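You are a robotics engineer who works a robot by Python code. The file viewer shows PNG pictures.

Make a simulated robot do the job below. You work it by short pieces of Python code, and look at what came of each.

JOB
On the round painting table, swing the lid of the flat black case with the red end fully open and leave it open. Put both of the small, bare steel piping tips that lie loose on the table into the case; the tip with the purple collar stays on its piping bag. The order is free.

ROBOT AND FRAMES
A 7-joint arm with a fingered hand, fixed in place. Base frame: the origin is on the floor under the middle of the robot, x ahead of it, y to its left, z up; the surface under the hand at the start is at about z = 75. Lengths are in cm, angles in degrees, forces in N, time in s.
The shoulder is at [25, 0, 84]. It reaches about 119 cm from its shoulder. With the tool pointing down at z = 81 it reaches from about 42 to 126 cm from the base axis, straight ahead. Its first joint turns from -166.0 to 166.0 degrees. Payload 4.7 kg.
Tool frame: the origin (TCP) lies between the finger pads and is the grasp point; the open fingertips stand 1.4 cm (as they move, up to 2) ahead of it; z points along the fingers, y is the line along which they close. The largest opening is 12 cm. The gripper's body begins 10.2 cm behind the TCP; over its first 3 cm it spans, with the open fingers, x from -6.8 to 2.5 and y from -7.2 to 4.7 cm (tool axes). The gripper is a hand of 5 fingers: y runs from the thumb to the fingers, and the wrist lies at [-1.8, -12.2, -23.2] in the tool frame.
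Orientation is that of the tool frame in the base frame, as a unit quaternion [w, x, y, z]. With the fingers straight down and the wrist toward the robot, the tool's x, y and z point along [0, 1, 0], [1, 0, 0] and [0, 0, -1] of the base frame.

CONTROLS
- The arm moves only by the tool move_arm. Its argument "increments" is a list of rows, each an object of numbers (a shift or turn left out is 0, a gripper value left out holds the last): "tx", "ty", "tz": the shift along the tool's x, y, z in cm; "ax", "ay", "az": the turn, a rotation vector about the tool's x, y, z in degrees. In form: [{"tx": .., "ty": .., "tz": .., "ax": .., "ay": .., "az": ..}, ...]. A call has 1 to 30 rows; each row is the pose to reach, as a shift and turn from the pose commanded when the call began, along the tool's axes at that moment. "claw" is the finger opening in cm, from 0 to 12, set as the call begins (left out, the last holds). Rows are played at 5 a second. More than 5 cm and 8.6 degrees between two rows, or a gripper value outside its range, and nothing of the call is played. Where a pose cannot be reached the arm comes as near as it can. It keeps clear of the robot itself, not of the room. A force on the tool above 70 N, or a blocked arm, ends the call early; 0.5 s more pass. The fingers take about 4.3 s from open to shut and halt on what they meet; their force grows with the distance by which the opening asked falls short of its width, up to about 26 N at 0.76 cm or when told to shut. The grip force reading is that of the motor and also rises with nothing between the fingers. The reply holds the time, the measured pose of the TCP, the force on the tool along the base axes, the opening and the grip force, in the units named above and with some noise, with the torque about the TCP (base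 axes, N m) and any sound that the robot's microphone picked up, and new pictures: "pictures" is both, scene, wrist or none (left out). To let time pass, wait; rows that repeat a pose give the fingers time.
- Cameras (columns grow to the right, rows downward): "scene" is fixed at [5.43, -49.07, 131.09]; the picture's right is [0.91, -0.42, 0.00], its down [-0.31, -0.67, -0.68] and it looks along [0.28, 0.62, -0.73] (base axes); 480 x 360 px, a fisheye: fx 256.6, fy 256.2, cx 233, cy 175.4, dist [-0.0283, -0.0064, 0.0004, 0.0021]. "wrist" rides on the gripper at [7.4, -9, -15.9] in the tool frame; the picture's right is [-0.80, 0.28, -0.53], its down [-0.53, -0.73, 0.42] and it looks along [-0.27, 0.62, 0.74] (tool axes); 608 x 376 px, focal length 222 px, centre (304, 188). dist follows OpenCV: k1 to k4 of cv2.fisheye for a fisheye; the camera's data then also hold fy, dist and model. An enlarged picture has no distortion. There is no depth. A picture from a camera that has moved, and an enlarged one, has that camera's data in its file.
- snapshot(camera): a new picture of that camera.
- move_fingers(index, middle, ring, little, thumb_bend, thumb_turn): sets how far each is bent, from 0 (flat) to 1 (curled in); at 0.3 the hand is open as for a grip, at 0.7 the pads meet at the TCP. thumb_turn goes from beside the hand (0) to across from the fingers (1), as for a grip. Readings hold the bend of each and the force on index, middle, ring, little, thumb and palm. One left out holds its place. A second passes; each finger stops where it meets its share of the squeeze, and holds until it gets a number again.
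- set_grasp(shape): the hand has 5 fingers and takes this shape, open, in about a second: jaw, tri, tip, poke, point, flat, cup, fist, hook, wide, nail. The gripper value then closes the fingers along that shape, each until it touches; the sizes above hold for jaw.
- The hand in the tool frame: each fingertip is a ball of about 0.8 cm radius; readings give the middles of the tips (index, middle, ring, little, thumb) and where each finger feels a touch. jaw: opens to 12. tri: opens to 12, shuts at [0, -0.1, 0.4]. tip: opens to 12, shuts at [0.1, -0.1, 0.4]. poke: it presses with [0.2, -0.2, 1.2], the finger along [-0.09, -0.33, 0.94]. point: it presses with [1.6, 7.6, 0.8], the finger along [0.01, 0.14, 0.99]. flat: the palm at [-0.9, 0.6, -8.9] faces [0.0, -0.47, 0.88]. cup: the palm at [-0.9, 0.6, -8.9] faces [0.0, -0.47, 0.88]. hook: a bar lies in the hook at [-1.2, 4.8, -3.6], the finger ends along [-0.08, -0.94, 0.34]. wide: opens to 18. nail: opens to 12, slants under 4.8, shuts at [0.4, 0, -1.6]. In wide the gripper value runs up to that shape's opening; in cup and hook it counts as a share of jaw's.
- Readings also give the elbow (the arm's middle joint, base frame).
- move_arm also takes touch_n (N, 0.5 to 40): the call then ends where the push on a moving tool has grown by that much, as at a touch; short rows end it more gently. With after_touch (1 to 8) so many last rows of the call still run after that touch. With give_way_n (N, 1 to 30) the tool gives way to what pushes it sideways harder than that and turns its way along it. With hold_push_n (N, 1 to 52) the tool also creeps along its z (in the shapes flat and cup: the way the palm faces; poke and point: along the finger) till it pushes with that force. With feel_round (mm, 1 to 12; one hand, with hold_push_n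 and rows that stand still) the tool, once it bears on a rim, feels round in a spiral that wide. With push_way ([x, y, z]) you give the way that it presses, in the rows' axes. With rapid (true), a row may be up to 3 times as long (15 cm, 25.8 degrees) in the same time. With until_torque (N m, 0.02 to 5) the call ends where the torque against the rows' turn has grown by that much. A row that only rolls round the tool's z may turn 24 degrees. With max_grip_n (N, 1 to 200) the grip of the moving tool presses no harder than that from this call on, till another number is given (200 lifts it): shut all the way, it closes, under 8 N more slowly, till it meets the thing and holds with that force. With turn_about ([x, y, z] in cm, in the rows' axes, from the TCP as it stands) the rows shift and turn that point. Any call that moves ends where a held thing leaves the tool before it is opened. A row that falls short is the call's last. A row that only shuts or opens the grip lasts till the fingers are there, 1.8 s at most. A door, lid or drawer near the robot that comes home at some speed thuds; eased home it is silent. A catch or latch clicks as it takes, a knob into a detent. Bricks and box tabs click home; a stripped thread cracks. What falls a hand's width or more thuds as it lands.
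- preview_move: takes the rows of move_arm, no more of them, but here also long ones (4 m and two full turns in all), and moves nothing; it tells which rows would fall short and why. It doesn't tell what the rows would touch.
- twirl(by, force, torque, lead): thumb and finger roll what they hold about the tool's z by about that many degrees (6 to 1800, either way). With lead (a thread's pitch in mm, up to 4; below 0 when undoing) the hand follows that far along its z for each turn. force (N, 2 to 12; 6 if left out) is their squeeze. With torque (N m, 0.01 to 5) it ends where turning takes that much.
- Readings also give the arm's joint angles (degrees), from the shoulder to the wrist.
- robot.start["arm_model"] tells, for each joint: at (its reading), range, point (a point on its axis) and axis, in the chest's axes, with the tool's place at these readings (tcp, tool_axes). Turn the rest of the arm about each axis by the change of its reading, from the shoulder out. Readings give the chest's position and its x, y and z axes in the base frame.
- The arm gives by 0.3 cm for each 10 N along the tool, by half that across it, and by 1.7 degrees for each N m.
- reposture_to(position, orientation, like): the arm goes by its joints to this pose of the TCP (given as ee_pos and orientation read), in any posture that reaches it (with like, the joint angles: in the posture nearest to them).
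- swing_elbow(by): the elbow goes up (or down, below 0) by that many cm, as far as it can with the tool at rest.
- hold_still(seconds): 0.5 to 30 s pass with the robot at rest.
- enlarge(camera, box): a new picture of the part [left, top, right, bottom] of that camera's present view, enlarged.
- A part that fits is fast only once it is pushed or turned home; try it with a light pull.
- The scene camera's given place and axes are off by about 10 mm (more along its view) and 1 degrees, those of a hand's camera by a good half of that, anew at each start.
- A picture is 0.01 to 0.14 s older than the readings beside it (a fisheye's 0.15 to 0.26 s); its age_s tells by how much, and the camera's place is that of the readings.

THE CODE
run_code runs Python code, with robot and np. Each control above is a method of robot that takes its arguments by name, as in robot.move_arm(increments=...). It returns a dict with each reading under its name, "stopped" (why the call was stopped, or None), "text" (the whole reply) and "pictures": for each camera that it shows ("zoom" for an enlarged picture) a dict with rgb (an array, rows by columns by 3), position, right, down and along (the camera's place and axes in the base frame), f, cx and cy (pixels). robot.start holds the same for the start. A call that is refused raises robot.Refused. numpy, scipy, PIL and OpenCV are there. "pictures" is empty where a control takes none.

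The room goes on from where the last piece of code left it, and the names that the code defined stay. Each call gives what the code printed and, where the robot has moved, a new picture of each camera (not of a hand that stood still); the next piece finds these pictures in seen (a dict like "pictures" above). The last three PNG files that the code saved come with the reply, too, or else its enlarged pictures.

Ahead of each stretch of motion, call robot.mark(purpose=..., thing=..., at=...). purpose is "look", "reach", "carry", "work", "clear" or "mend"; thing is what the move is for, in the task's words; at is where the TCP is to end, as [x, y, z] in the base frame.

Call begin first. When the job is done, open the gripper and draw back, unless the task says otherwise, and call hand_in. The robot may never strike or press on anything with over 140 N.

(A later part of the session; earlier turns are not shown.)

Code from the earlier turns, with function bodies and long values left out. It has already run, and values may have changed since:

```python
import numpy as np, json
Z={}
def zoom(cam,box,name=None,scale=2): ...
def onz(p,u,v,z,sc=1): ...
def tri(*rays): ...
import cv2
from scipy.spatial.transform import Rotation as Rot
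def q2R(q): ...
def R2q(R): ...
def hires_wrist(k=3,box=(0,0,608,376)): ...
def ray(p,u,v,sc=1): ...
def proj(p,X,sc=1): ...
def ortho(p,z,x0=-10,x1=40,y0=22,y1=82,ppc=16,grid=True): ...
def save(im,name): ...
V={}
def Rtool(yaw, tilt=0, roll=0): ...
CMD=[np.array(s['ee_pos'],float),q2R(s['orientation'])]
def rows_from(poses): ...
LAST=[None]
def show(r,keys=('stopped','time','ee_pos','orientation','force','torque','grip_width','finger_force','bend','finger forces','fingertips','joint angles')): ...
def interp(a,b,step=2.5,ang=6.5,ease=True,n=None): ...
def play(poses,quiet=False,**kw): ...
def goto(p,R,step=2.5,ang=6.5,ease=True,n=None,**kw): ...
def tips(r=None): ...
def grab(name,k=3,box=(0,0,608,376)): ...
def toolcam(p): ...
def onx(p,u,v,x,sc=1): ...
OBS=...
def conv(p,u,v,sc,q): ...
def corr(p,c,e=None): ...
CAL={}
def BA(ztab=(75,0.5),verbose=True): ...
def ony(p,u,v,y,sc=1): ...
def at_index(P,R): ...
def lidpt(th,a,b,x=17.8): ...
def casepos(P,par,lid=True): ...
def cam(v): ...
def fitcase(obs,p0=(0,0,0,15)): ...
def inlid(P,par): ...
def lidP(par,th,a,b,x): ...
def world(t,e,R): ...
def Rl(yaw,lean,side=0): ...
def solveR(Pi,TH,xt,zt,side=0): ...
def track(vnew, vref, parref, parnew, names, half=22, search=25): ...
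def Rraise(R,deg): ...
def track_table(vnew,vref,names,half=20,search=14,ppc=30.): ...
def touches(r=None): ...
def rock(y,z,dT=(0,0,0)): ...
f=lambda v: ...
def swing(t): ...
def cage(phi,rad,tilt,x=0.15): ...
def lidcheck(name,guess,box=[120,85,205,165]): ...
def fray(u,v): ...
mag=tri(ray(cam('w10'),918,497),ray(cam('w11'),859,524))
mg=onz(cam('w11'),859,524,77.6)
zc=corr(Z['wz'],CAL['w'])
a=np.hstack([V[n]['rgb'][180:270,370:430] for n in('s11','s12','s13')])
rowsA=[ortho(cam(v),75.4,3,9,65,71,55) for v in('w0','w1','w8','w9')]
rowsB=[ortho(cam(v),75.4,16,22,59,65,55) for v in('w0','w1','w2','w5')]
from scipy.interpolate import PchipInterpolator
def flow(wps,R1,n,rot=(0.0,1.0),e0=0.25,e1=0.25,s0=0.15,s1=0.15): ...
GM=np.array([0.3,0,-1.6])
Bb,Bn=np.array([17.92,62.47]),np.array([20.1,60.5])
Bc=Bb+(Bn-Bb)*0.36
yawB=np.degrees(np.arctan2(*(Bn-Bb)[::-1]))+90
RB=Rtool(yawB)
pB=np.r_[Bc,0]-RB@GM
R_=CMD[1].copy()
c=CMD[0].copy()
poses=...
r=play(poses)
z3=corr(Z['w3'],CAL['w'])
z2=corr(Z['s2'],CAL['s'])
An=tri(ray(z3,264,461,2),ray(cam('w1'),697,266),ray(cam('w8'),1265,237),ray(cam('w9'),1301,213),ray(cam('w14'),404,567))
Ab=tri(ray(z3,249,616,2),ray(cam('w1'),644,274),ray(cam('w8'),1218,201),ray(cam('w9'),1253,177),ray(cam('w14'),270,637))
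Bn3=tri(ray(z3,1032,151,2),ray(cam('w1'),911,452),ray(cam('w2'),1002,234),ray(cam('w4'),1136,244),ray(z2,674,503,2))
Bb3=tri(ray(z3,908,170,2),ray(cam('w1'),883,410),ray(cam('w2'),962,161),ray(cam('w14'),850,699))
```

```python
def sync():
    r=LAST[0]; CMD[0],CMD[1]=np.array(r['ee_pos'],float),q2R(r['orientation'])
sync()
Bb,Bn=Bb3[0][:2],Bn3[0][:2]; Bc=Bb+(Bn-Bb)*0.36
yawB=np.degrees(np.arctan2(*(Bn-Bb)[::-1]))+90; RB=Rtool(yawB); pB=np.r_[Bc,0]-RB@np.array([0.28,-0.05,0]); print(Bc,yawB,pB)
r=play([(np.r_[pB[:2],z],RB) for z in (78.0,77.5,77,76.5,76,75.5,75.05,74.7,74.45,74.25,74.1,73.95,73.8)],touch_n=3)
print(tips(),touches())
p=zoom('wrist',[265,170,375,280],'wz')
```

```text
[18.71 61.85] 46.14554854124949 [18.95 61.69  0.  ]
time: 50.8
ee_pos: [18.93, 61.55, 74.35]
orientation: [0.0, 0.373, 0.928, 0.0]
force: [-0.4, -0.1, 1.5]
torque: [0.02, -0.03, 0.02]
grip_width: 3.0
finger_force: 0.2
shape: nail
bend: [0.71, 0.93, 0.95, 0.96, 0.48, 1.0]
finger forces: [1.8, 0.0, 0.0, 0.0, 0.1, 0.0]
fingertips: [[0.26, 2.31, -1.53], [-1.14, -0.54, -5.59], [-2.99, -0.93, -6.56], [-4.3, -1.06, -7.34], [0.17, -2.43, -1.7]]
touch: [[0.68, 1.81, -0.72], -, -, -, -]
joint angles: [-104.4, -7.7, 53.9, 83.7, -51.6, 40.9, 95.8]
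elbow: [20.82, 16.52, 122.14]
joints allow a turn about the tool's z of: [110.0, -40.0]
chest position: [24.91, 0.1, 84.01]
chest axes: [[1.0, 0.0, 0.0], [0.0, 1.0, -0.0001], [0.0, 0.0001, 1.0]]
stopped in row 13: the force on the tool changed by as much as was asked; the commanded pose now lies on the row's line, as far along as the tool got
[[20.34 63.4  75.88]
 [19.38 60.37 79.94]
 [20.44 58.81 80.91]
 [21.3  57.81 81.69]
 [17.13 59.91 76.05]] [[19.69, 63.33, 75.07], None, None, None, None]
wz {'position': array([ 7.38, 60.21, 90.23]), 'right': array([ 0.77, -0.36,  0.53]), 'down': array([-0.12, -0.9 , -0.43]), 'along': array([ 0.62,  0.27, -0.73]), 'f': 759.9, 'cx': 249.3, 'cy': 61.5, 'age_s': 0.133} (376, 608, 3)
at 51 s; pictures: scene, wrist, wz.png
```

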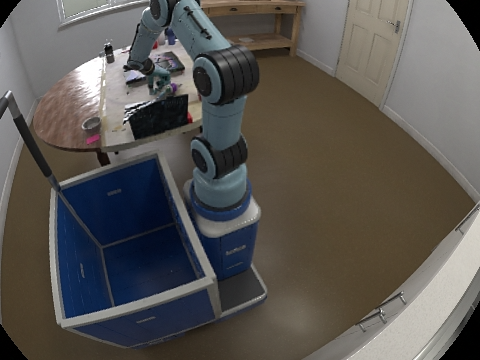

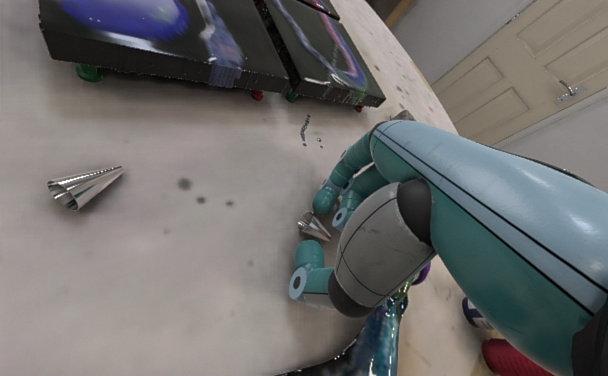

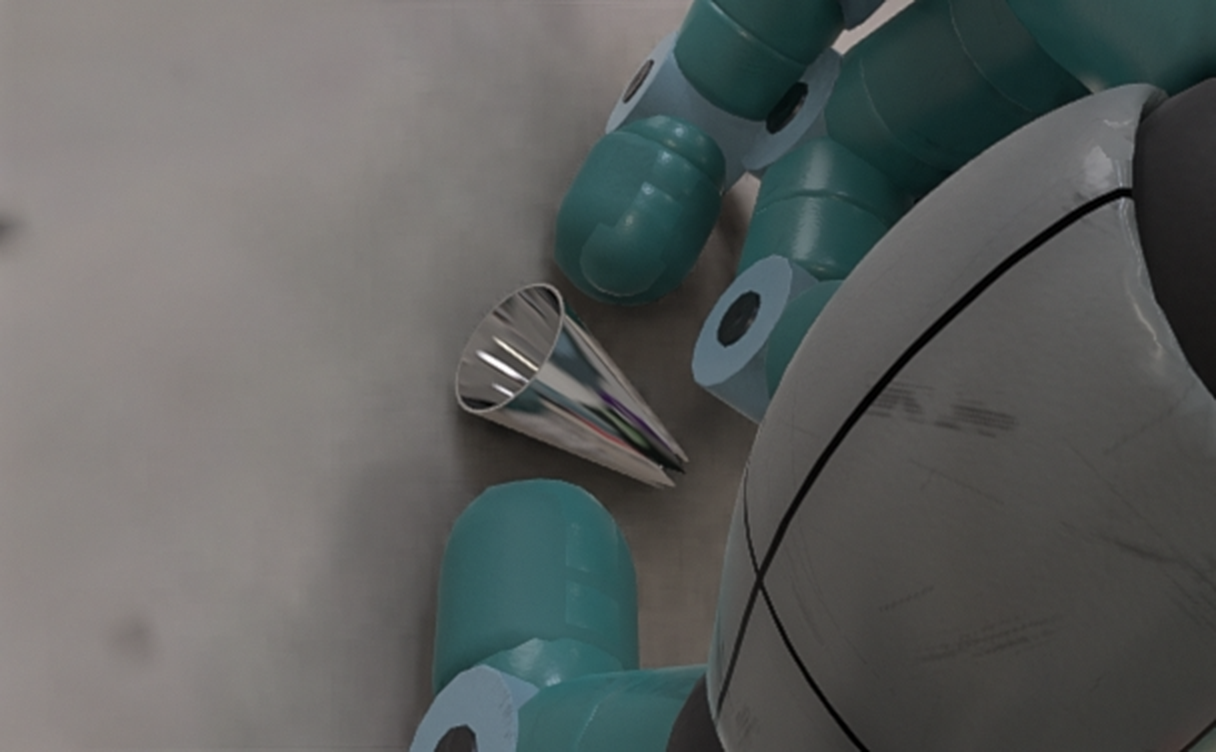

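```python
r=play([tuple(CMD)]*4,claw=0,max_grip_n=5,hold_push_n=3)
print(tips(),touches())
p=zoom('wrist',[265,170,375,280],'wz')
```

```text
time: 52.8
ee_pos: [18.96, 61.56, 74.33]
orientation: [0.0, 0.373, 0.928, 0.001]
force: [1.1, -0.8, 2.6]
mean force: [0.74, 0.23, 1.86]
torque: [0.0, -0.01, 0.0]
grip_width: 0.86
finger_force: 3.7
shape: nail
bend: [0.75, 0.97, 0.99, 1.0, 0.48, 1.0]
finger forces: [5.2, 0.0, 0.1, 0.0, 3.4, 0.0]
fingertips: [[0.39, 1.16, -1.48], [-1.03, -0.42, -6.44], [-2.9, -0.75, -7.23], [-4.39, -0.91, -8.0], [0.28, -1.68, -1.69]]
touch: [[0.6, 0.72, -1.11], -, -, -, [0.43, -0.91, -1.5]]
joint angles: [-104.4, -7.7, 53.9, 83.7, -51.7, 40.9, 95.8]
elbow: [20.82, 16.52, 122.14]
joints allow a turn about the tool's z of: [110.0, -40.0]
chest position: [24.91, 0.1, 84.01]
chest axes: [[1.0, 0.0, 0.0], [0.0, 1.0, 0.0], [0.0, 0.0, 1.0]]
[[19.48 62.66 75.81]
 [19.41 60.53 80.77]
 [20.53 59.   81.56]
 [21.49 57.85 82.33]
 [17.59 60.54 76.02]] [[19.02, 62.49, 75.44], None, None, None, [18.02, 61.2, 75.83]]
wz {'position': array([ 7.41, 60.22, 90.22]), 'right': array([ 0.77, -0.36,  0.53]), 'down': array([-0.12, -0.9 , -0.43]), 'along': array([ 0.62,  0.27, -0.74]), 'f': 759.9, 'cx': 249.3, 'cy': 61.5, 'age_s': 0.13} (376, 608, 3)
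at 53 s; pictures: scene, wrist, wz.png
```

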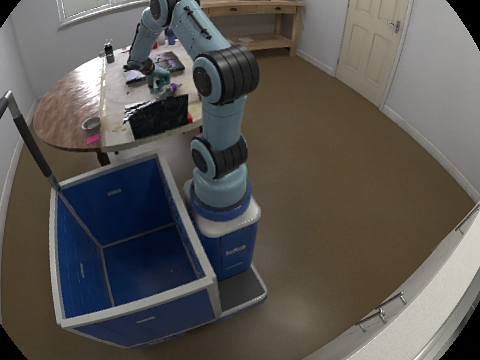

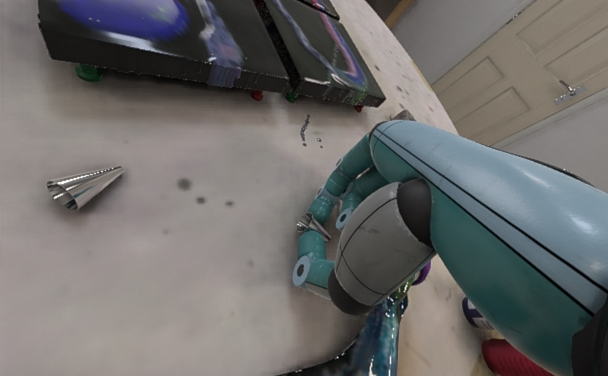

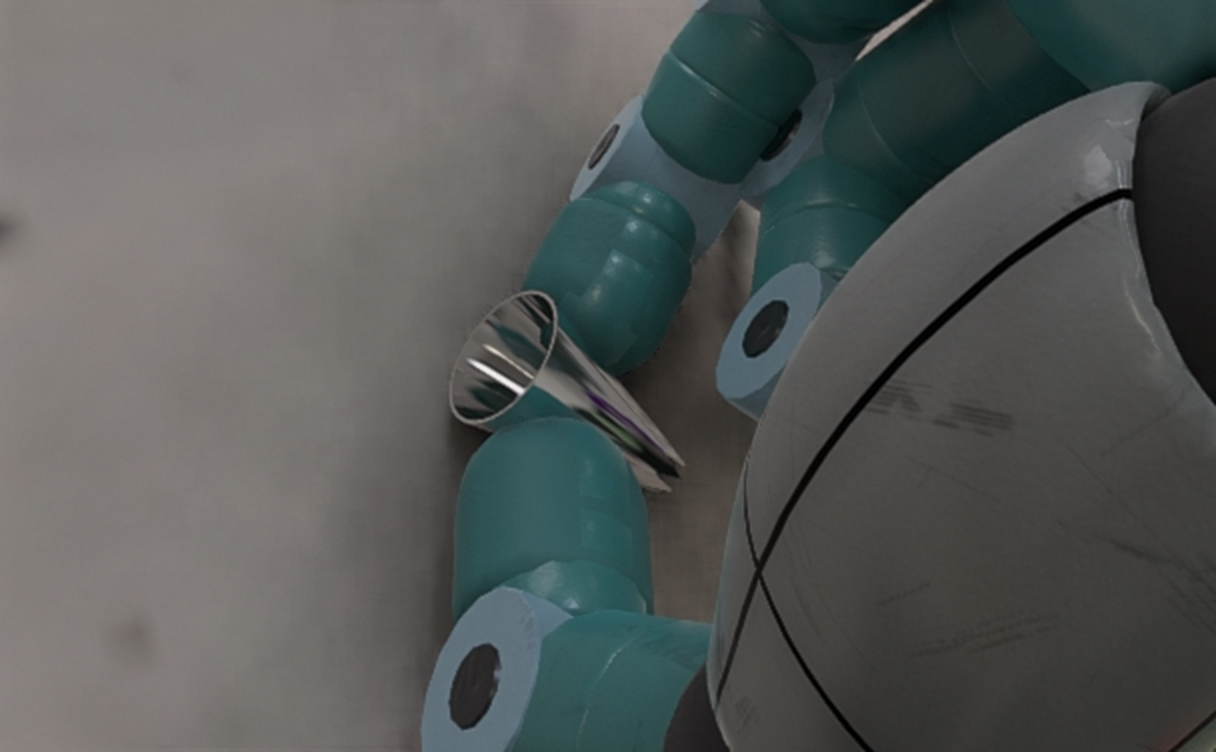

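```python
robot.mark(purpose='carry',thing='loose steel piping tip (first) into the case',at=[18.5,36,75])
c=CMD[0].copy()
lift=[(c+[0,0,0.8*i],RB) for i in(1,2,3,4)]
keep=[CMD[0].copy(),CMD[1].copy()]; CMD[0],CMD[1]=lift[-1]
rest=flow([[c[0],c[1]-0.6,79.8],[18.9,57,82.2],[18.7,48,83],[18.55,39.5,82],[18.5,36.3,80]],RB,15,e0=0.25,e1=0.3,s0=0.35,s1=0.2)
CMD[0],CMD[1]=keep
r=play(lift+rest)
grab('w15'); a=V['w15']['rgb']; save(np.clip(255*(a/255.)**0.7,0,255).astype(np.uint8),'w15h')
p=zoom('scene',[110,50,210,150],'sz')
```

```text
max step 2.4551389978771407 max turn 0.0
time: 57.2
ee_pos: [18.44, 36.4, 79.83]
orientation: [0.0, 0.372, 0.928, -0.002]
force: [-0.5, -0.3, 0.0]
torque: [-0.01, 0.02, 0.01]
grip_width: 0.85
finger_force: 2.8
shape: nail
bend: [0.74, 0.97, 0.99, 1.0, 0.48, 1.0]
finger forces: [2.9, 0.1, 0.0, 0.0, 2.9, 0.0]
fingertips: [[0.5, 1.11, -1.54], [-1.03, -0.42, -6.44], [-2.88, -0.68, -7.2], [-4.39, -0.91, -8.0], [0.29, -1.62, -1.64]]
touch: [[0.6, 0.34, -1.42], -, -, -, [0.47, -0.93, -1.48]]
joint angles: [-117.5, -42.0, 52.6, 115.7, -47.0, 51.1, 101.0]
elbow: [28.45, -6.69, 125.11]
joints allow a turn about the tool's z of: [110.0, -40.0]
chest position: [24.92, 0.09, 84.01]
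chest axes: [[1.0, 0.0, -0.0001], [0.0, 1.0, 0.0], [0.0001, 0.0, 1.0]]
sz {'position': array([  5.43, -49.07, 131.09]), 'right': array([ 0.91, -0.42,  0.  ]), 'down': array([-0.31, -0.67, -0.68]), 'along': array([ 0.28,  0.62, -0.73]), 'f': 966.6, 'cx': 565.6, 'cy': 576.4, 'age_s': 0.24} (480, 480, 3)
at 57 s; pictures: scene, wrist, w15h.png, sz.png
```

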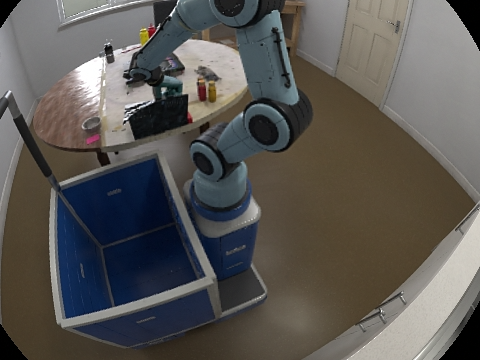

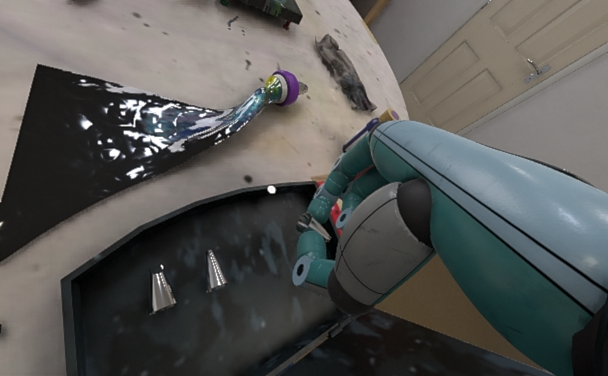

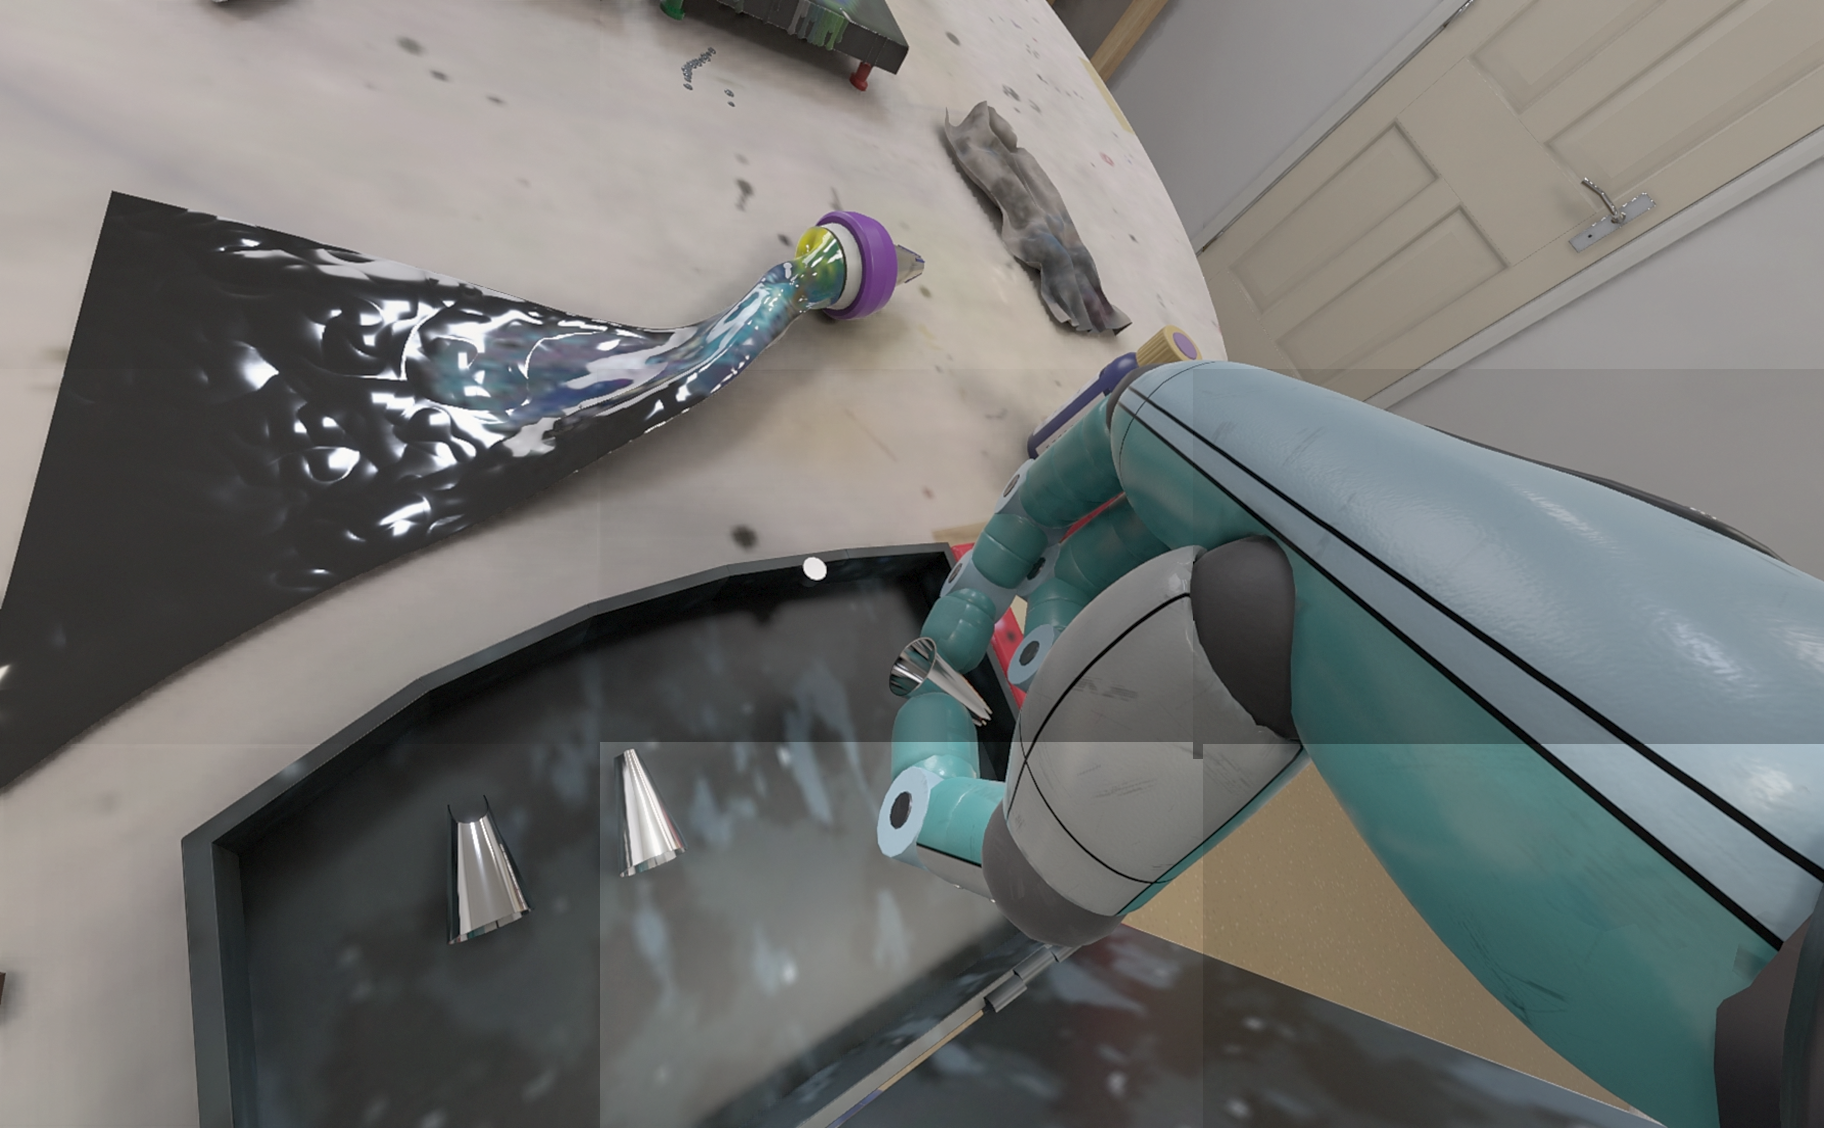

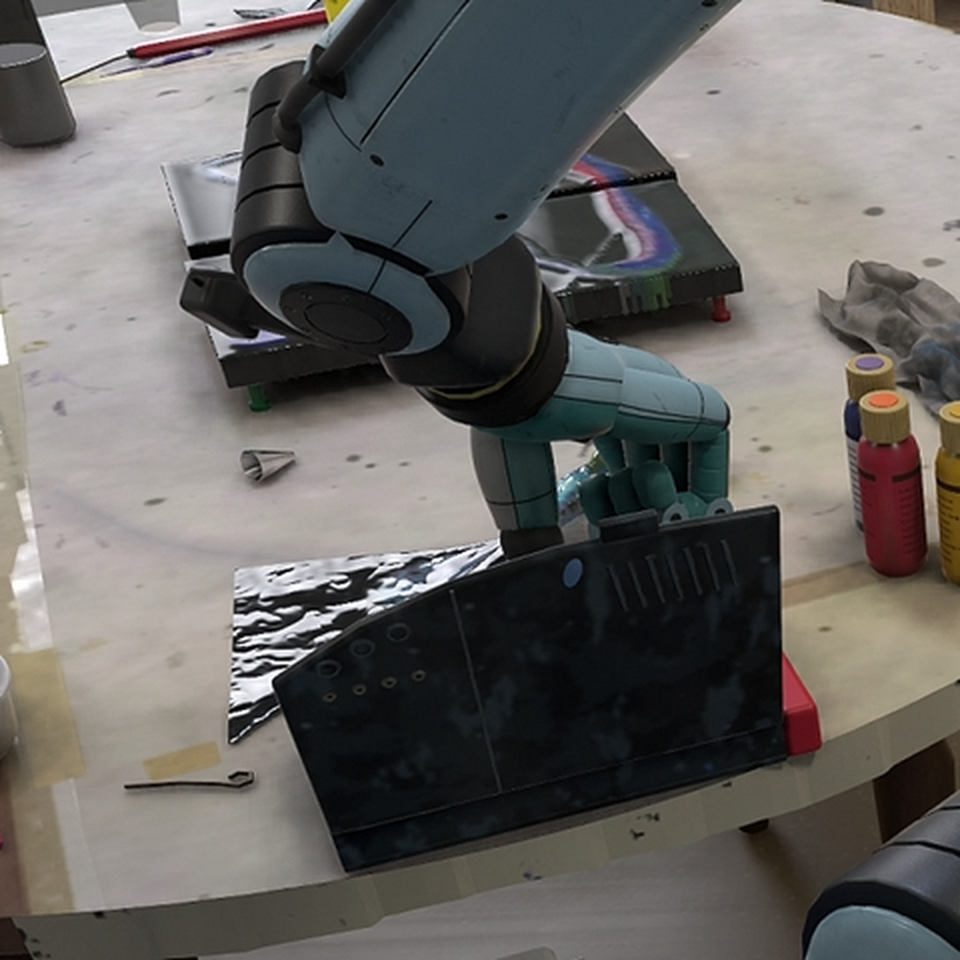

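```python
c15=cam('w15')
print([onz(c15,*uv,75.9) for uv in[(468,805),(489,926),(626,751),(653,863)]],[onz(c15,*uv,77.6) for uv in[(183,840),(948,544),(728,566)]], tri(ray(c15,626,751),ray(cam('w10'),757,495)))
sync()
P=np.array([18.9,36.3])
zs_=[79.3,78.8,78.3,77.8,77.3,76.8,76.3,75.85,75.45,75.15,74.95,74.8,74.68,74.56,74.44,74.32]
poses=[(np.r_[CMD[0][:2]+(P-CMD[0][:2])*min(1,(i+1)/5),z],RB) for i,z in enumerate(zs_)]
r=play(poses,touch_n=1.8)
print(tips(),touches())
p=zoom('wrist',[245,150,395,300],'wz')
```

```text
[array([ 7.41, 37.71, 75.9 ]), array([ 7.38, 34.93, 75.9 ]), array([11.1, 37.9, 75.9]), array([11.06, 34.88, 75.9 ])] [array([ 3.07, 38.33, 77.6 ]), array([23.78, 41.87, 77.6 ]), array([14.82, 42.22, 77.6 ])] (array([11.21, 38.02, 75.54]), [0.07030278935460121, 0.0703027893546195])
time: 60.9
ee_pos: [18.84, 36.32, 74.65]
orientation: [0.0, 0.373, 0.928, 0.002]
force: [0.2, -0.4, 0.7]
torque: [0.01, 0.02, -0.01]
grip_width: 0.89
finger_force: 2.8
shape: nail
bend: [0.75, 0.97, 0.99, 1.0, 0.48, 1.0]
finger forces: [3.3, 0.0, 0.0, 0.0, 3.4, 0.0]
fingertips: [[0.5, 1.11, -1.54], [-1.03, -0.42, -6.44], [-2.88, -0.68, -7.2], [-4.39, -0.91, -8.0], [0.32, -1.71, -1.74]]
touch: [[0.64, 0.48, -1.38], -, -, -, [0.55, -0.88, -1.71]]
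joint angles: [-116.9, -42.0, 58.7, 116.3, -52.2, 46.4, 107.9]
elbow: [27.16, -4.74, 124.22]
joints allow a turn about the tool's z of: [110.0, -200.0]
chest position: [24.92, 0.09, 84.01]
chest axes: [[1.0, 0.0, -0.0001], [0.0, 1.0, 0.0], [0.0001, 0.0, 1.0]]
stopped in row 16: the force on the tool changed by as much as was asked; the commanded pose now lies on the row's line, as far along as the tool got
[[19.24 37.46 76.19]
 [19.28 35.28 81.09]
 [20.44 33.81 81.84]
 [21.37 32.6  82.64]
 [17.42 35.3  76.38]] [[18.71, 37.1, 76.03], None, None, None, [17.83, 36.06, 76.36]]
wz {'position': array([ 7.47, 34.79, 90.57]), 'right': array([ 0.77, -0.36,  0.53]), 'down': array([-0.12, -0.89, -0.43]), 'along': array([ 0.63,  0.27, -0.73]), 'f': 557.2, 'cx': 263.9, 'cy': 95.3, 'age_s': 0.119} (376, 608, 3)
at 61 s; pictures: scene, wrist, wz.png
```

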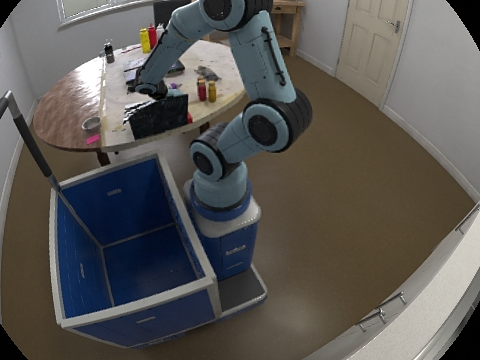

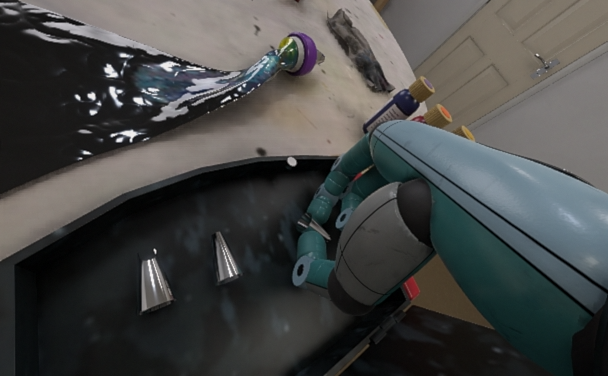

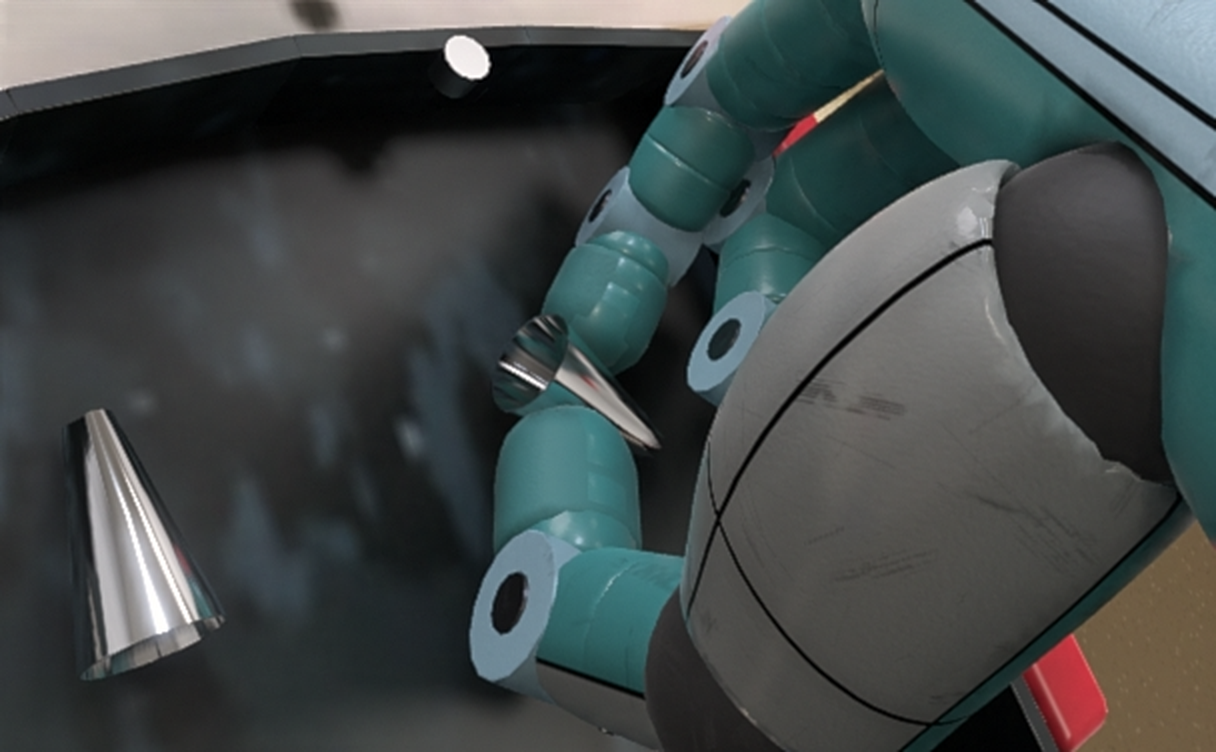

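```python
c=CMD[0].copy()
robot.mark(purpose='clear',thing='first piping tip in the case',at=[float(c[0]),float(c[1]),79.5])
r=play([(c+[0,0,z],RB) for z in(0.1,0.15,0.18,0.2,0.25,0.5,1.2,2.3,3.6,4.8)],claw=2.8)
p=zoom('wrist',[130,130,400,340],'wz')
Ab2,An2=Ab[0][:2],An[0][:2]; Ac=Ab2+(An2-Ab2)*0.36
yawA=np.degrees(np.arctan2(*(An2-Ab2)[::-1]))+90; RA=Rtool(yawA); pA=np.r_[Ac,0]-RA@np.array([0.33,-0.1,0]); print(Ac,yawA,pA)
```

```text
time: 63.5
ee_pos: [19.1, 36.31, 79.35]
orientation: [0.0, 0.373, 0.928, -0.001]
force: [-0.2, 0.2, 0.1]
torque: [0.0, 0.0, -0.02]
grip_width: 2.9
finger_force: 0.0
shape: nail
bend: [0.71, 0.93, 0.95, 0.96, 0.48, 1.0]
finger forces: [0.0, 0.1, 0.1, 0.1, 0.0, 0.0]
fingertips: [[0.32, 2.35, -1.47], [-1.05, -0.45, -5.59], [-2.96, -0.8, -6.64], [-4.36, -0.98, -7.31], [0.35, -2.34, -1.72]]
joint angles: [-116.5, -42.4, 52.8, 116.4, -47.3, 50.1, 100.8]
elbow: [28.61, -6.91, 125.25]
joints allow a turn about the tool's z of: [110.0, -40.0]
chest position: [24.92, 0.09, 84.01]
chest axes: [[1.0, 0.0, -0.0001], [0.0, 1.0, 0.0], [0.0001, 0.0, 1.0]]
wz {'position': array([ 7.51, 35.02, 95.2 ]), 'right': array([ 0.77, -0.35,  0.53]), 'down': array([-0.12, -0.9 , -0.42]), 'along': array([ 0.62,  0.26, -0.74]), 'f': 398.0, 'cx': 373.8, 'cy': 103.8, 'age_s': 0.132} (376, 608, 3)
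[ 5.46 67.69] 123.95501292164954 [ 5.68 67.95  0.  ]
at 63 s; pictures: scene, wrist, wz.png
```

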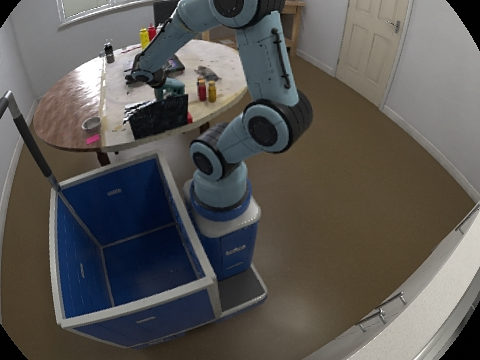

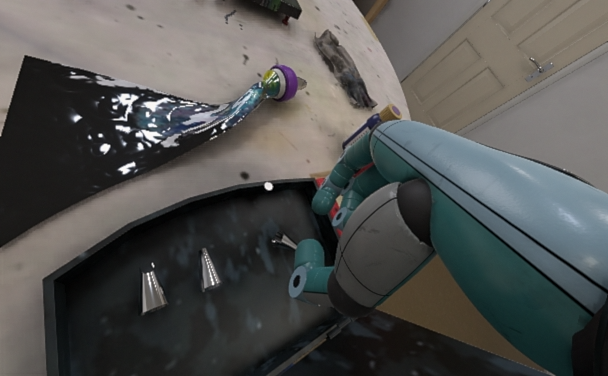

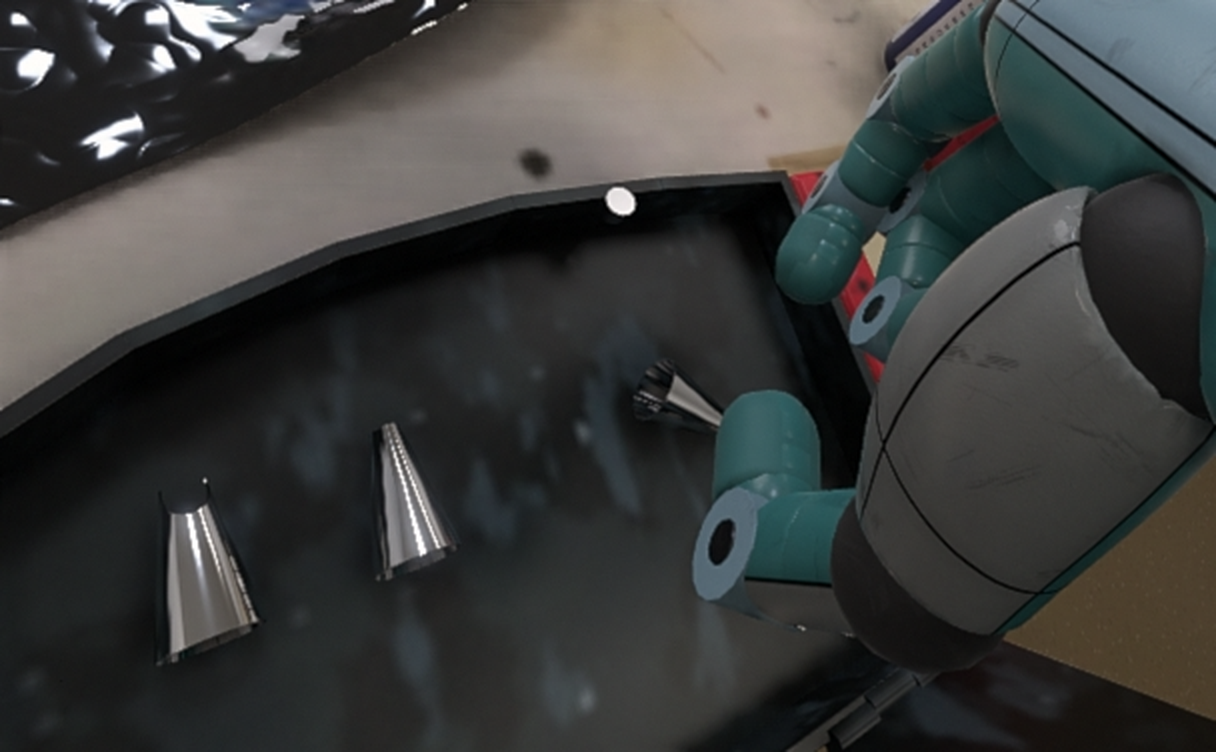

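```python
sync()
robot.mark(purpose='reach',thing='loose steel piping tip (near the canvases)',at=[float(pA[0]),float(pA[1]),74.3])
poses=flow([[18.7,38,81.6],[16,45,83],[10,58,82.5],[6.3,66.3,80.3],[pA[0],pA[1],78.0]],RA,19,rot=(0.1,0.95),e0=0.25,e1=0.3,s0=0.3,s1=0.2)
pv=robot.preview_move(increments=rows_from(poses+[(np.r_[pA[:2],74.2],RA)])); print(pv['text'])
assert 'every row' in pv['text']
r=play(poses)
grab('w16'); save(V['w16']['rgb'],'w16h')
print(proj(cam('w16'),Ab[0]),proj(cam('w16'),An[0]))
```

```text
max step 2.584572006610589 max turn 6.000646215659668
every row is in reach
fingertips at the last pose, as now bent (base frame): [[4.2, 69.7, 75.9], [6.8, 68.1, 80.0], [8.6, 69.0, 81.0], [9.9, 69.6, 81.7], [6.8, 65.8, 76.1]]
time: 67.8
ee_pos: [5.64, 68.07, 78.18]
orientation: [0.001, -0.289, 0.957, -0.001]
force: [0.8, 0.1, 0.9]
torque: [0.0, 0.0, -0.01]
grip_width: 2.9
finger_force: 0.0
shape: nail
bend: [0.71, 0.93, 0.95, 0.96, 0.48, 1.0]
finger forces: [0.0, 0.1, 0.0, 0.0, 0.0, 0.0]
fingertips: [[0.32, 2.35, -1.47], [-1.05, -0.45, -5.59], [-2.96, -0.8, -6.64], [-4.36, -0.98, -7.31], [0.35, -2.34, -1.72]]
joint angles: [-100.7, 5.9, 37.2, 82.5, 35.2, 23.7, -51.7]
elbow: [20.86, 21.91, 123.12]
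joints allow a turn about the tool's z of: [10.0, -150.0]
chest position: [24.92, 0.11, 84.01]
chest axes: [[1.0, 0.0, -0.0001], [0.0, 1.0, -0.0002], [0.0001, 0.0002, 1.0]]
[848.59 699.25] [916.42 745.98]
at 68 s; pictures: scene, wrist, w16h.png
```

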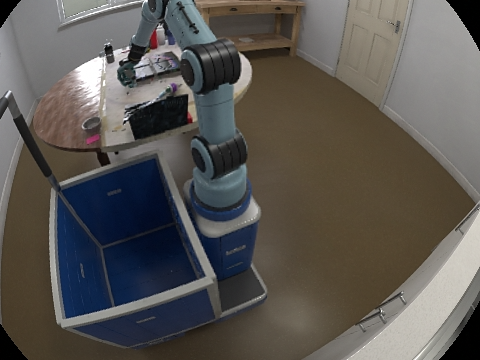

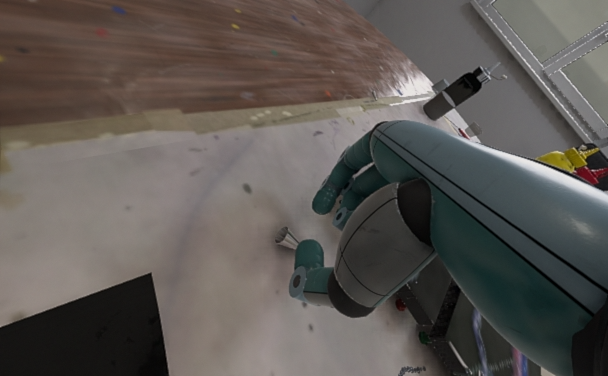

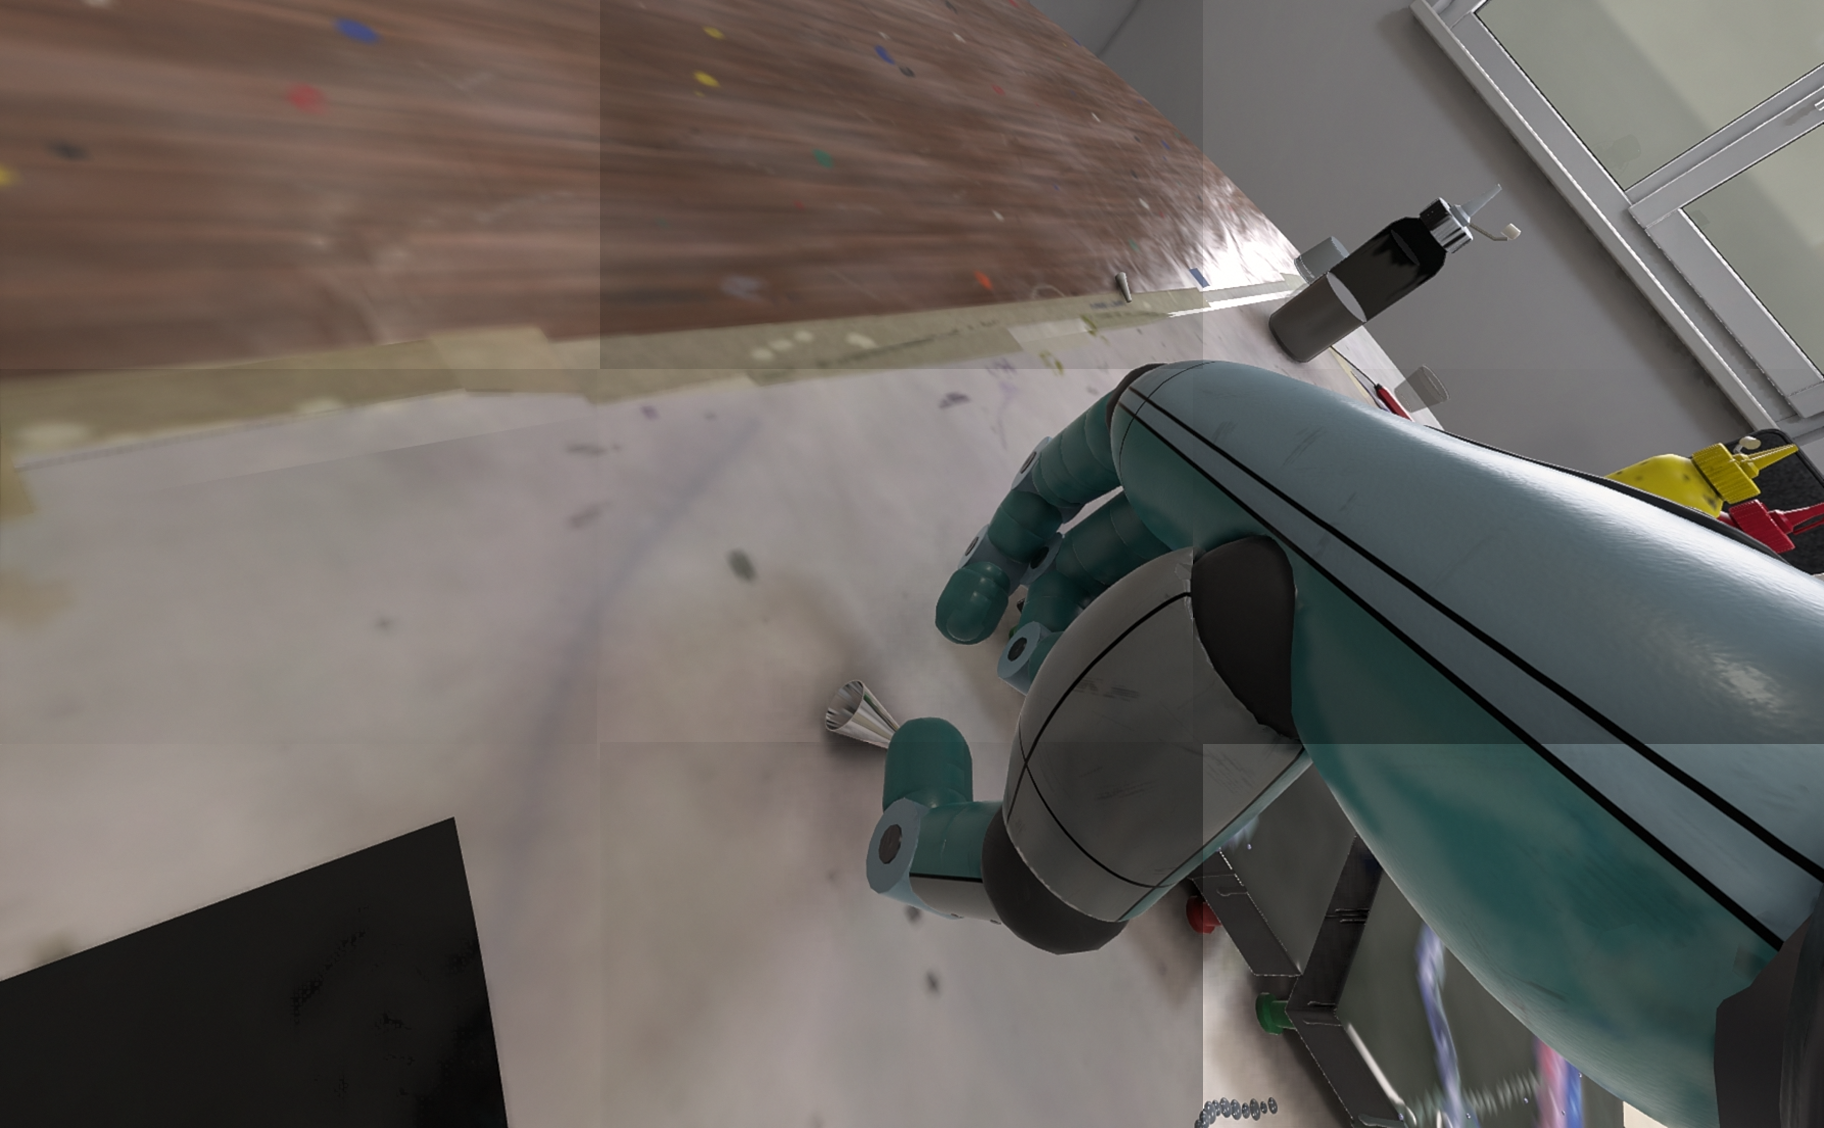

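```python
p=zoom('wrist',[355,80,395,112],'wz'); print(onz(cam('w16'),1120,275,75.2),onz(cam('w16'),1128,301,75.1))
p=zoom('scene',[92,66,122,92],'sz')
print(onz(cam('w16'),845,706,75.65),Ab[0])
```

```text
wz {'position': array([ 4.48, 56.41, 93.95]), 'right': array([0.51, 0.68, 0.53]), 'down': array([ 0.85, -0.32, -0.42]), 'along': array([-0.12,  0.66, -0.74]), 'f': 2612.0, 'cx': -530.2, 'cy': 1269.0, 'age_s': 0.125} (376, 608, 3)
[-11.12 104.5   75.2 ] [ -8.96 103.28  75.1 ]
sz {'position': array([  5.43, -49.07, 131.09]), 'right': array([ 0.91, -0.42,  0.  ]), 'down': array([-0.31, -0.67, -0.68]), 'along': array([ 0.28,  0.62, -0.73]), 'f': 1790.6, 'cx': 1278.5, 'cy': 1036.2, 'age_s': 0.221} (480, 480, 3)
[ 4.69 66.85 75.65] [ 4.57 67.09 75.64]
at 68 s; pictures: wz.png, sz.png
```

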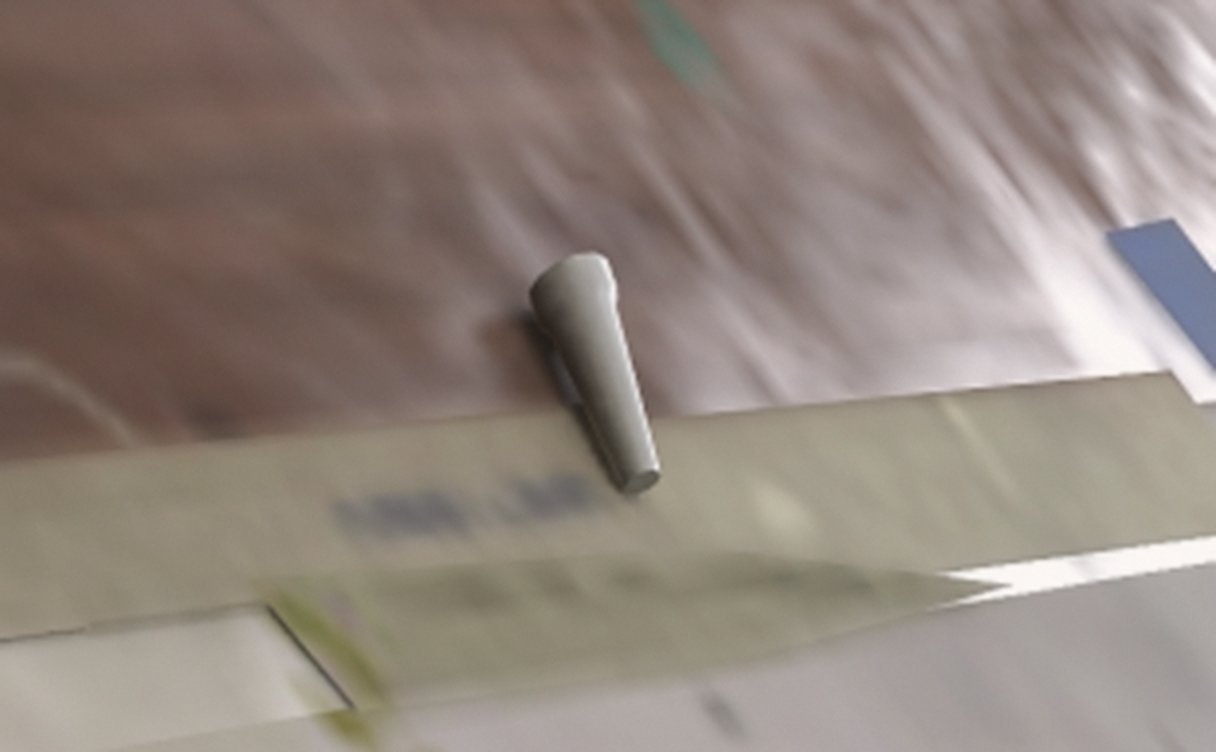

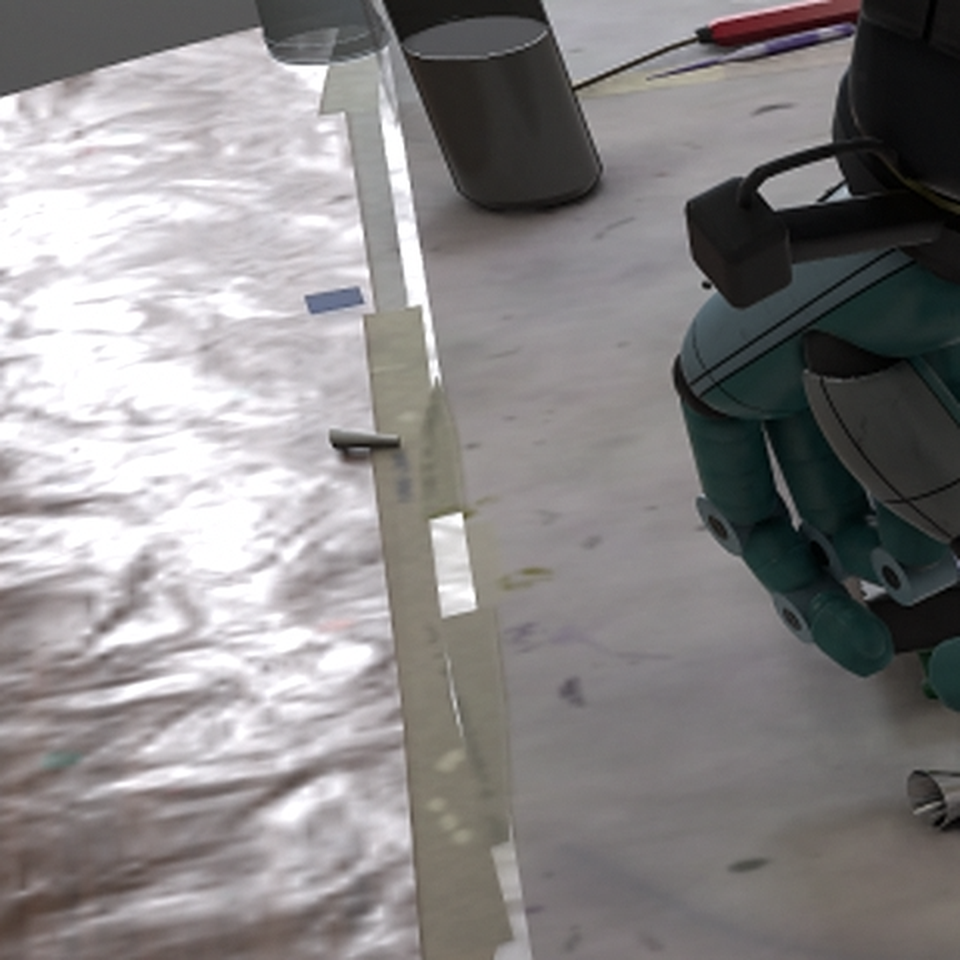

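```python
sync()
pA2=pA[:2]+[0.06,-0.14]
r=play([(np.r_[pA2,z],RA) for z in (77.6,77.1,76.6,76.1,75.6,75.15,74.75,74.48,74.28,74.12,73.97,73.82)],touch_n=3)
print(tips(),touches())
p=zoom('wrist',[265,170,375,280],'wz0')
assert r['ee_pos'][2]<74.55 and max(r['finger forces'][1:4])<0.5
r=play([tuple(CMD)]*4,claw=0,max_grip_n=5,hold_push_n=3)
print(tips(),touches())
p=zoom('wrist',[265,170,375,280],'wz')
```

```text
time: 70.7
ee_pos: [5.81, 67.8, 74.3]
orientation: [0.001, -0.294, 0.956, 0.001]
force: [-0.8, -0.2, 2.1]
torque: [0.04, 0.04, 0.03]
grip_width: 2.67
finger_force: 0.1
shape: nail
bend: [0.71, 0.93, 0.95, 0.96, 0.48, 1.0]
finger forces: [2.9, 0.1, 0.0, 0.0, 0.1, 0.0]
fingertips: [[0.31, 2.22, -1.51], [-1.05, -0.45, -5.59], [-2.96, -0.8, -6.64], [-4.36, -0.98, -7.31], [0.3, -2.38, -1.62]]
touch: [[0.67, 1.72, -0.67], -, -, -, -]
joint angles: [-100.6, 5.7, 42.1, 81.2, 41.9, 21.2, -59.1]
elbow: [20.69, 23.08, 121.4]
joints allow a turn about the tool's z of: [10.0, -150.0]
chest position: [24.91, 0.1, 84.01]
chest axes: [[1.0, 0.0001, 0.0], [-0.0001, 1.0, -0.0001], [0.0, 0.0001, 1.0]]
stopped in row 12: the force on the tool changed by as much as was asked; the commanded pose now lies on the row's line, as far along as the tool got
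[[ 4.3  69.46 75.81]
 [ 6.92 68.   79.89]
 [ 8.7  68.78 80.95]
 [ 9.96 69.42 81.62]
 [ 6.9  65.66 75.92]] [[4.29, 68.84, 74.97], None, None, None, None]
wz0 {'position': array([ 4.73, 56.25, 90.25]), 'right': array([0.51, 0.68, 0.53]), 'down': array([ 0.85, -0.31, -0.43]), 'along': array([-0.13,  0.67, -0.73]), 'f': 759.9, 'cx': 249.3, 'cy': 61.5, 'age_s': 0.123} (376, 608, 3)
time: 73.0
ee_pos: [5.69, 67.74, 74.25]
orientation: [0.001, -0.294, 0.956, 0.001]
force: [-0.4, -0.8, 3.0]
mean force: [-0.09, 0.18, 2.44]
torque: [0.03, 0.0, 0.01]
grip_width: 0.82
finger_force: 5.1
shape: nail
bend: [0.75, 1.0, 1.0, 1.0, 0.48, 1.0]
finger forces: [5.8, 0.1, 0.0, 0.0, 4.5, 0.0]
fingertips: [[0.36, 1.06, -1.47], [-1.02, -0.41, -6.79], [-2.95, -0.71, -7.61], [-4.26, -0.8, -8.16], [0.29, -1.55, -1.68]]
touch: [[0.62, 0.73, -1.17], -, -, -, [0.55, -0.88, -1.52]]
joint angles: [-100.5, 5.6, 42.2, 81.3, 41.9, 21.1, -59.1]
elbow: [20.69, 23.08, 121.4]
joints allow a turn about the tool's z of: [10.0, -150.0]
chest position: [24.91, 0.1, 84.01]
chest axes: [[1.0, 0.0, -0.0001], [0.0, 1.0, -0.0001], [0.0001, 0.0001, 1.0]]
[[ 4.79 68.41 75.72]
 [ 6.76 67.96 81.04]
 [ 8.52 68.79 81.87]
 [ 9.65 69.45 82.42]
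 [ 6.32 66.29 75.93]] [[4.77, 67.99, 75.42], None, None, None, [5.73, 66.7, 75.77]]
wz {'position': array([ 4.75, 56.11, 90.11]), 'right': array([0.51, 0.68, 0.53]), 'down': array([ 0.85, -0.31, -0.43]), 'along': array([-0.13,  0.67, -0.74]), 'f': 759.9, 'cx': 249.3, 'cy': 61.5, 'age_s': 0.119} (376, 608, 3)
at 73 s; pictures: scene, wrist, wz0.png, wz.png
```

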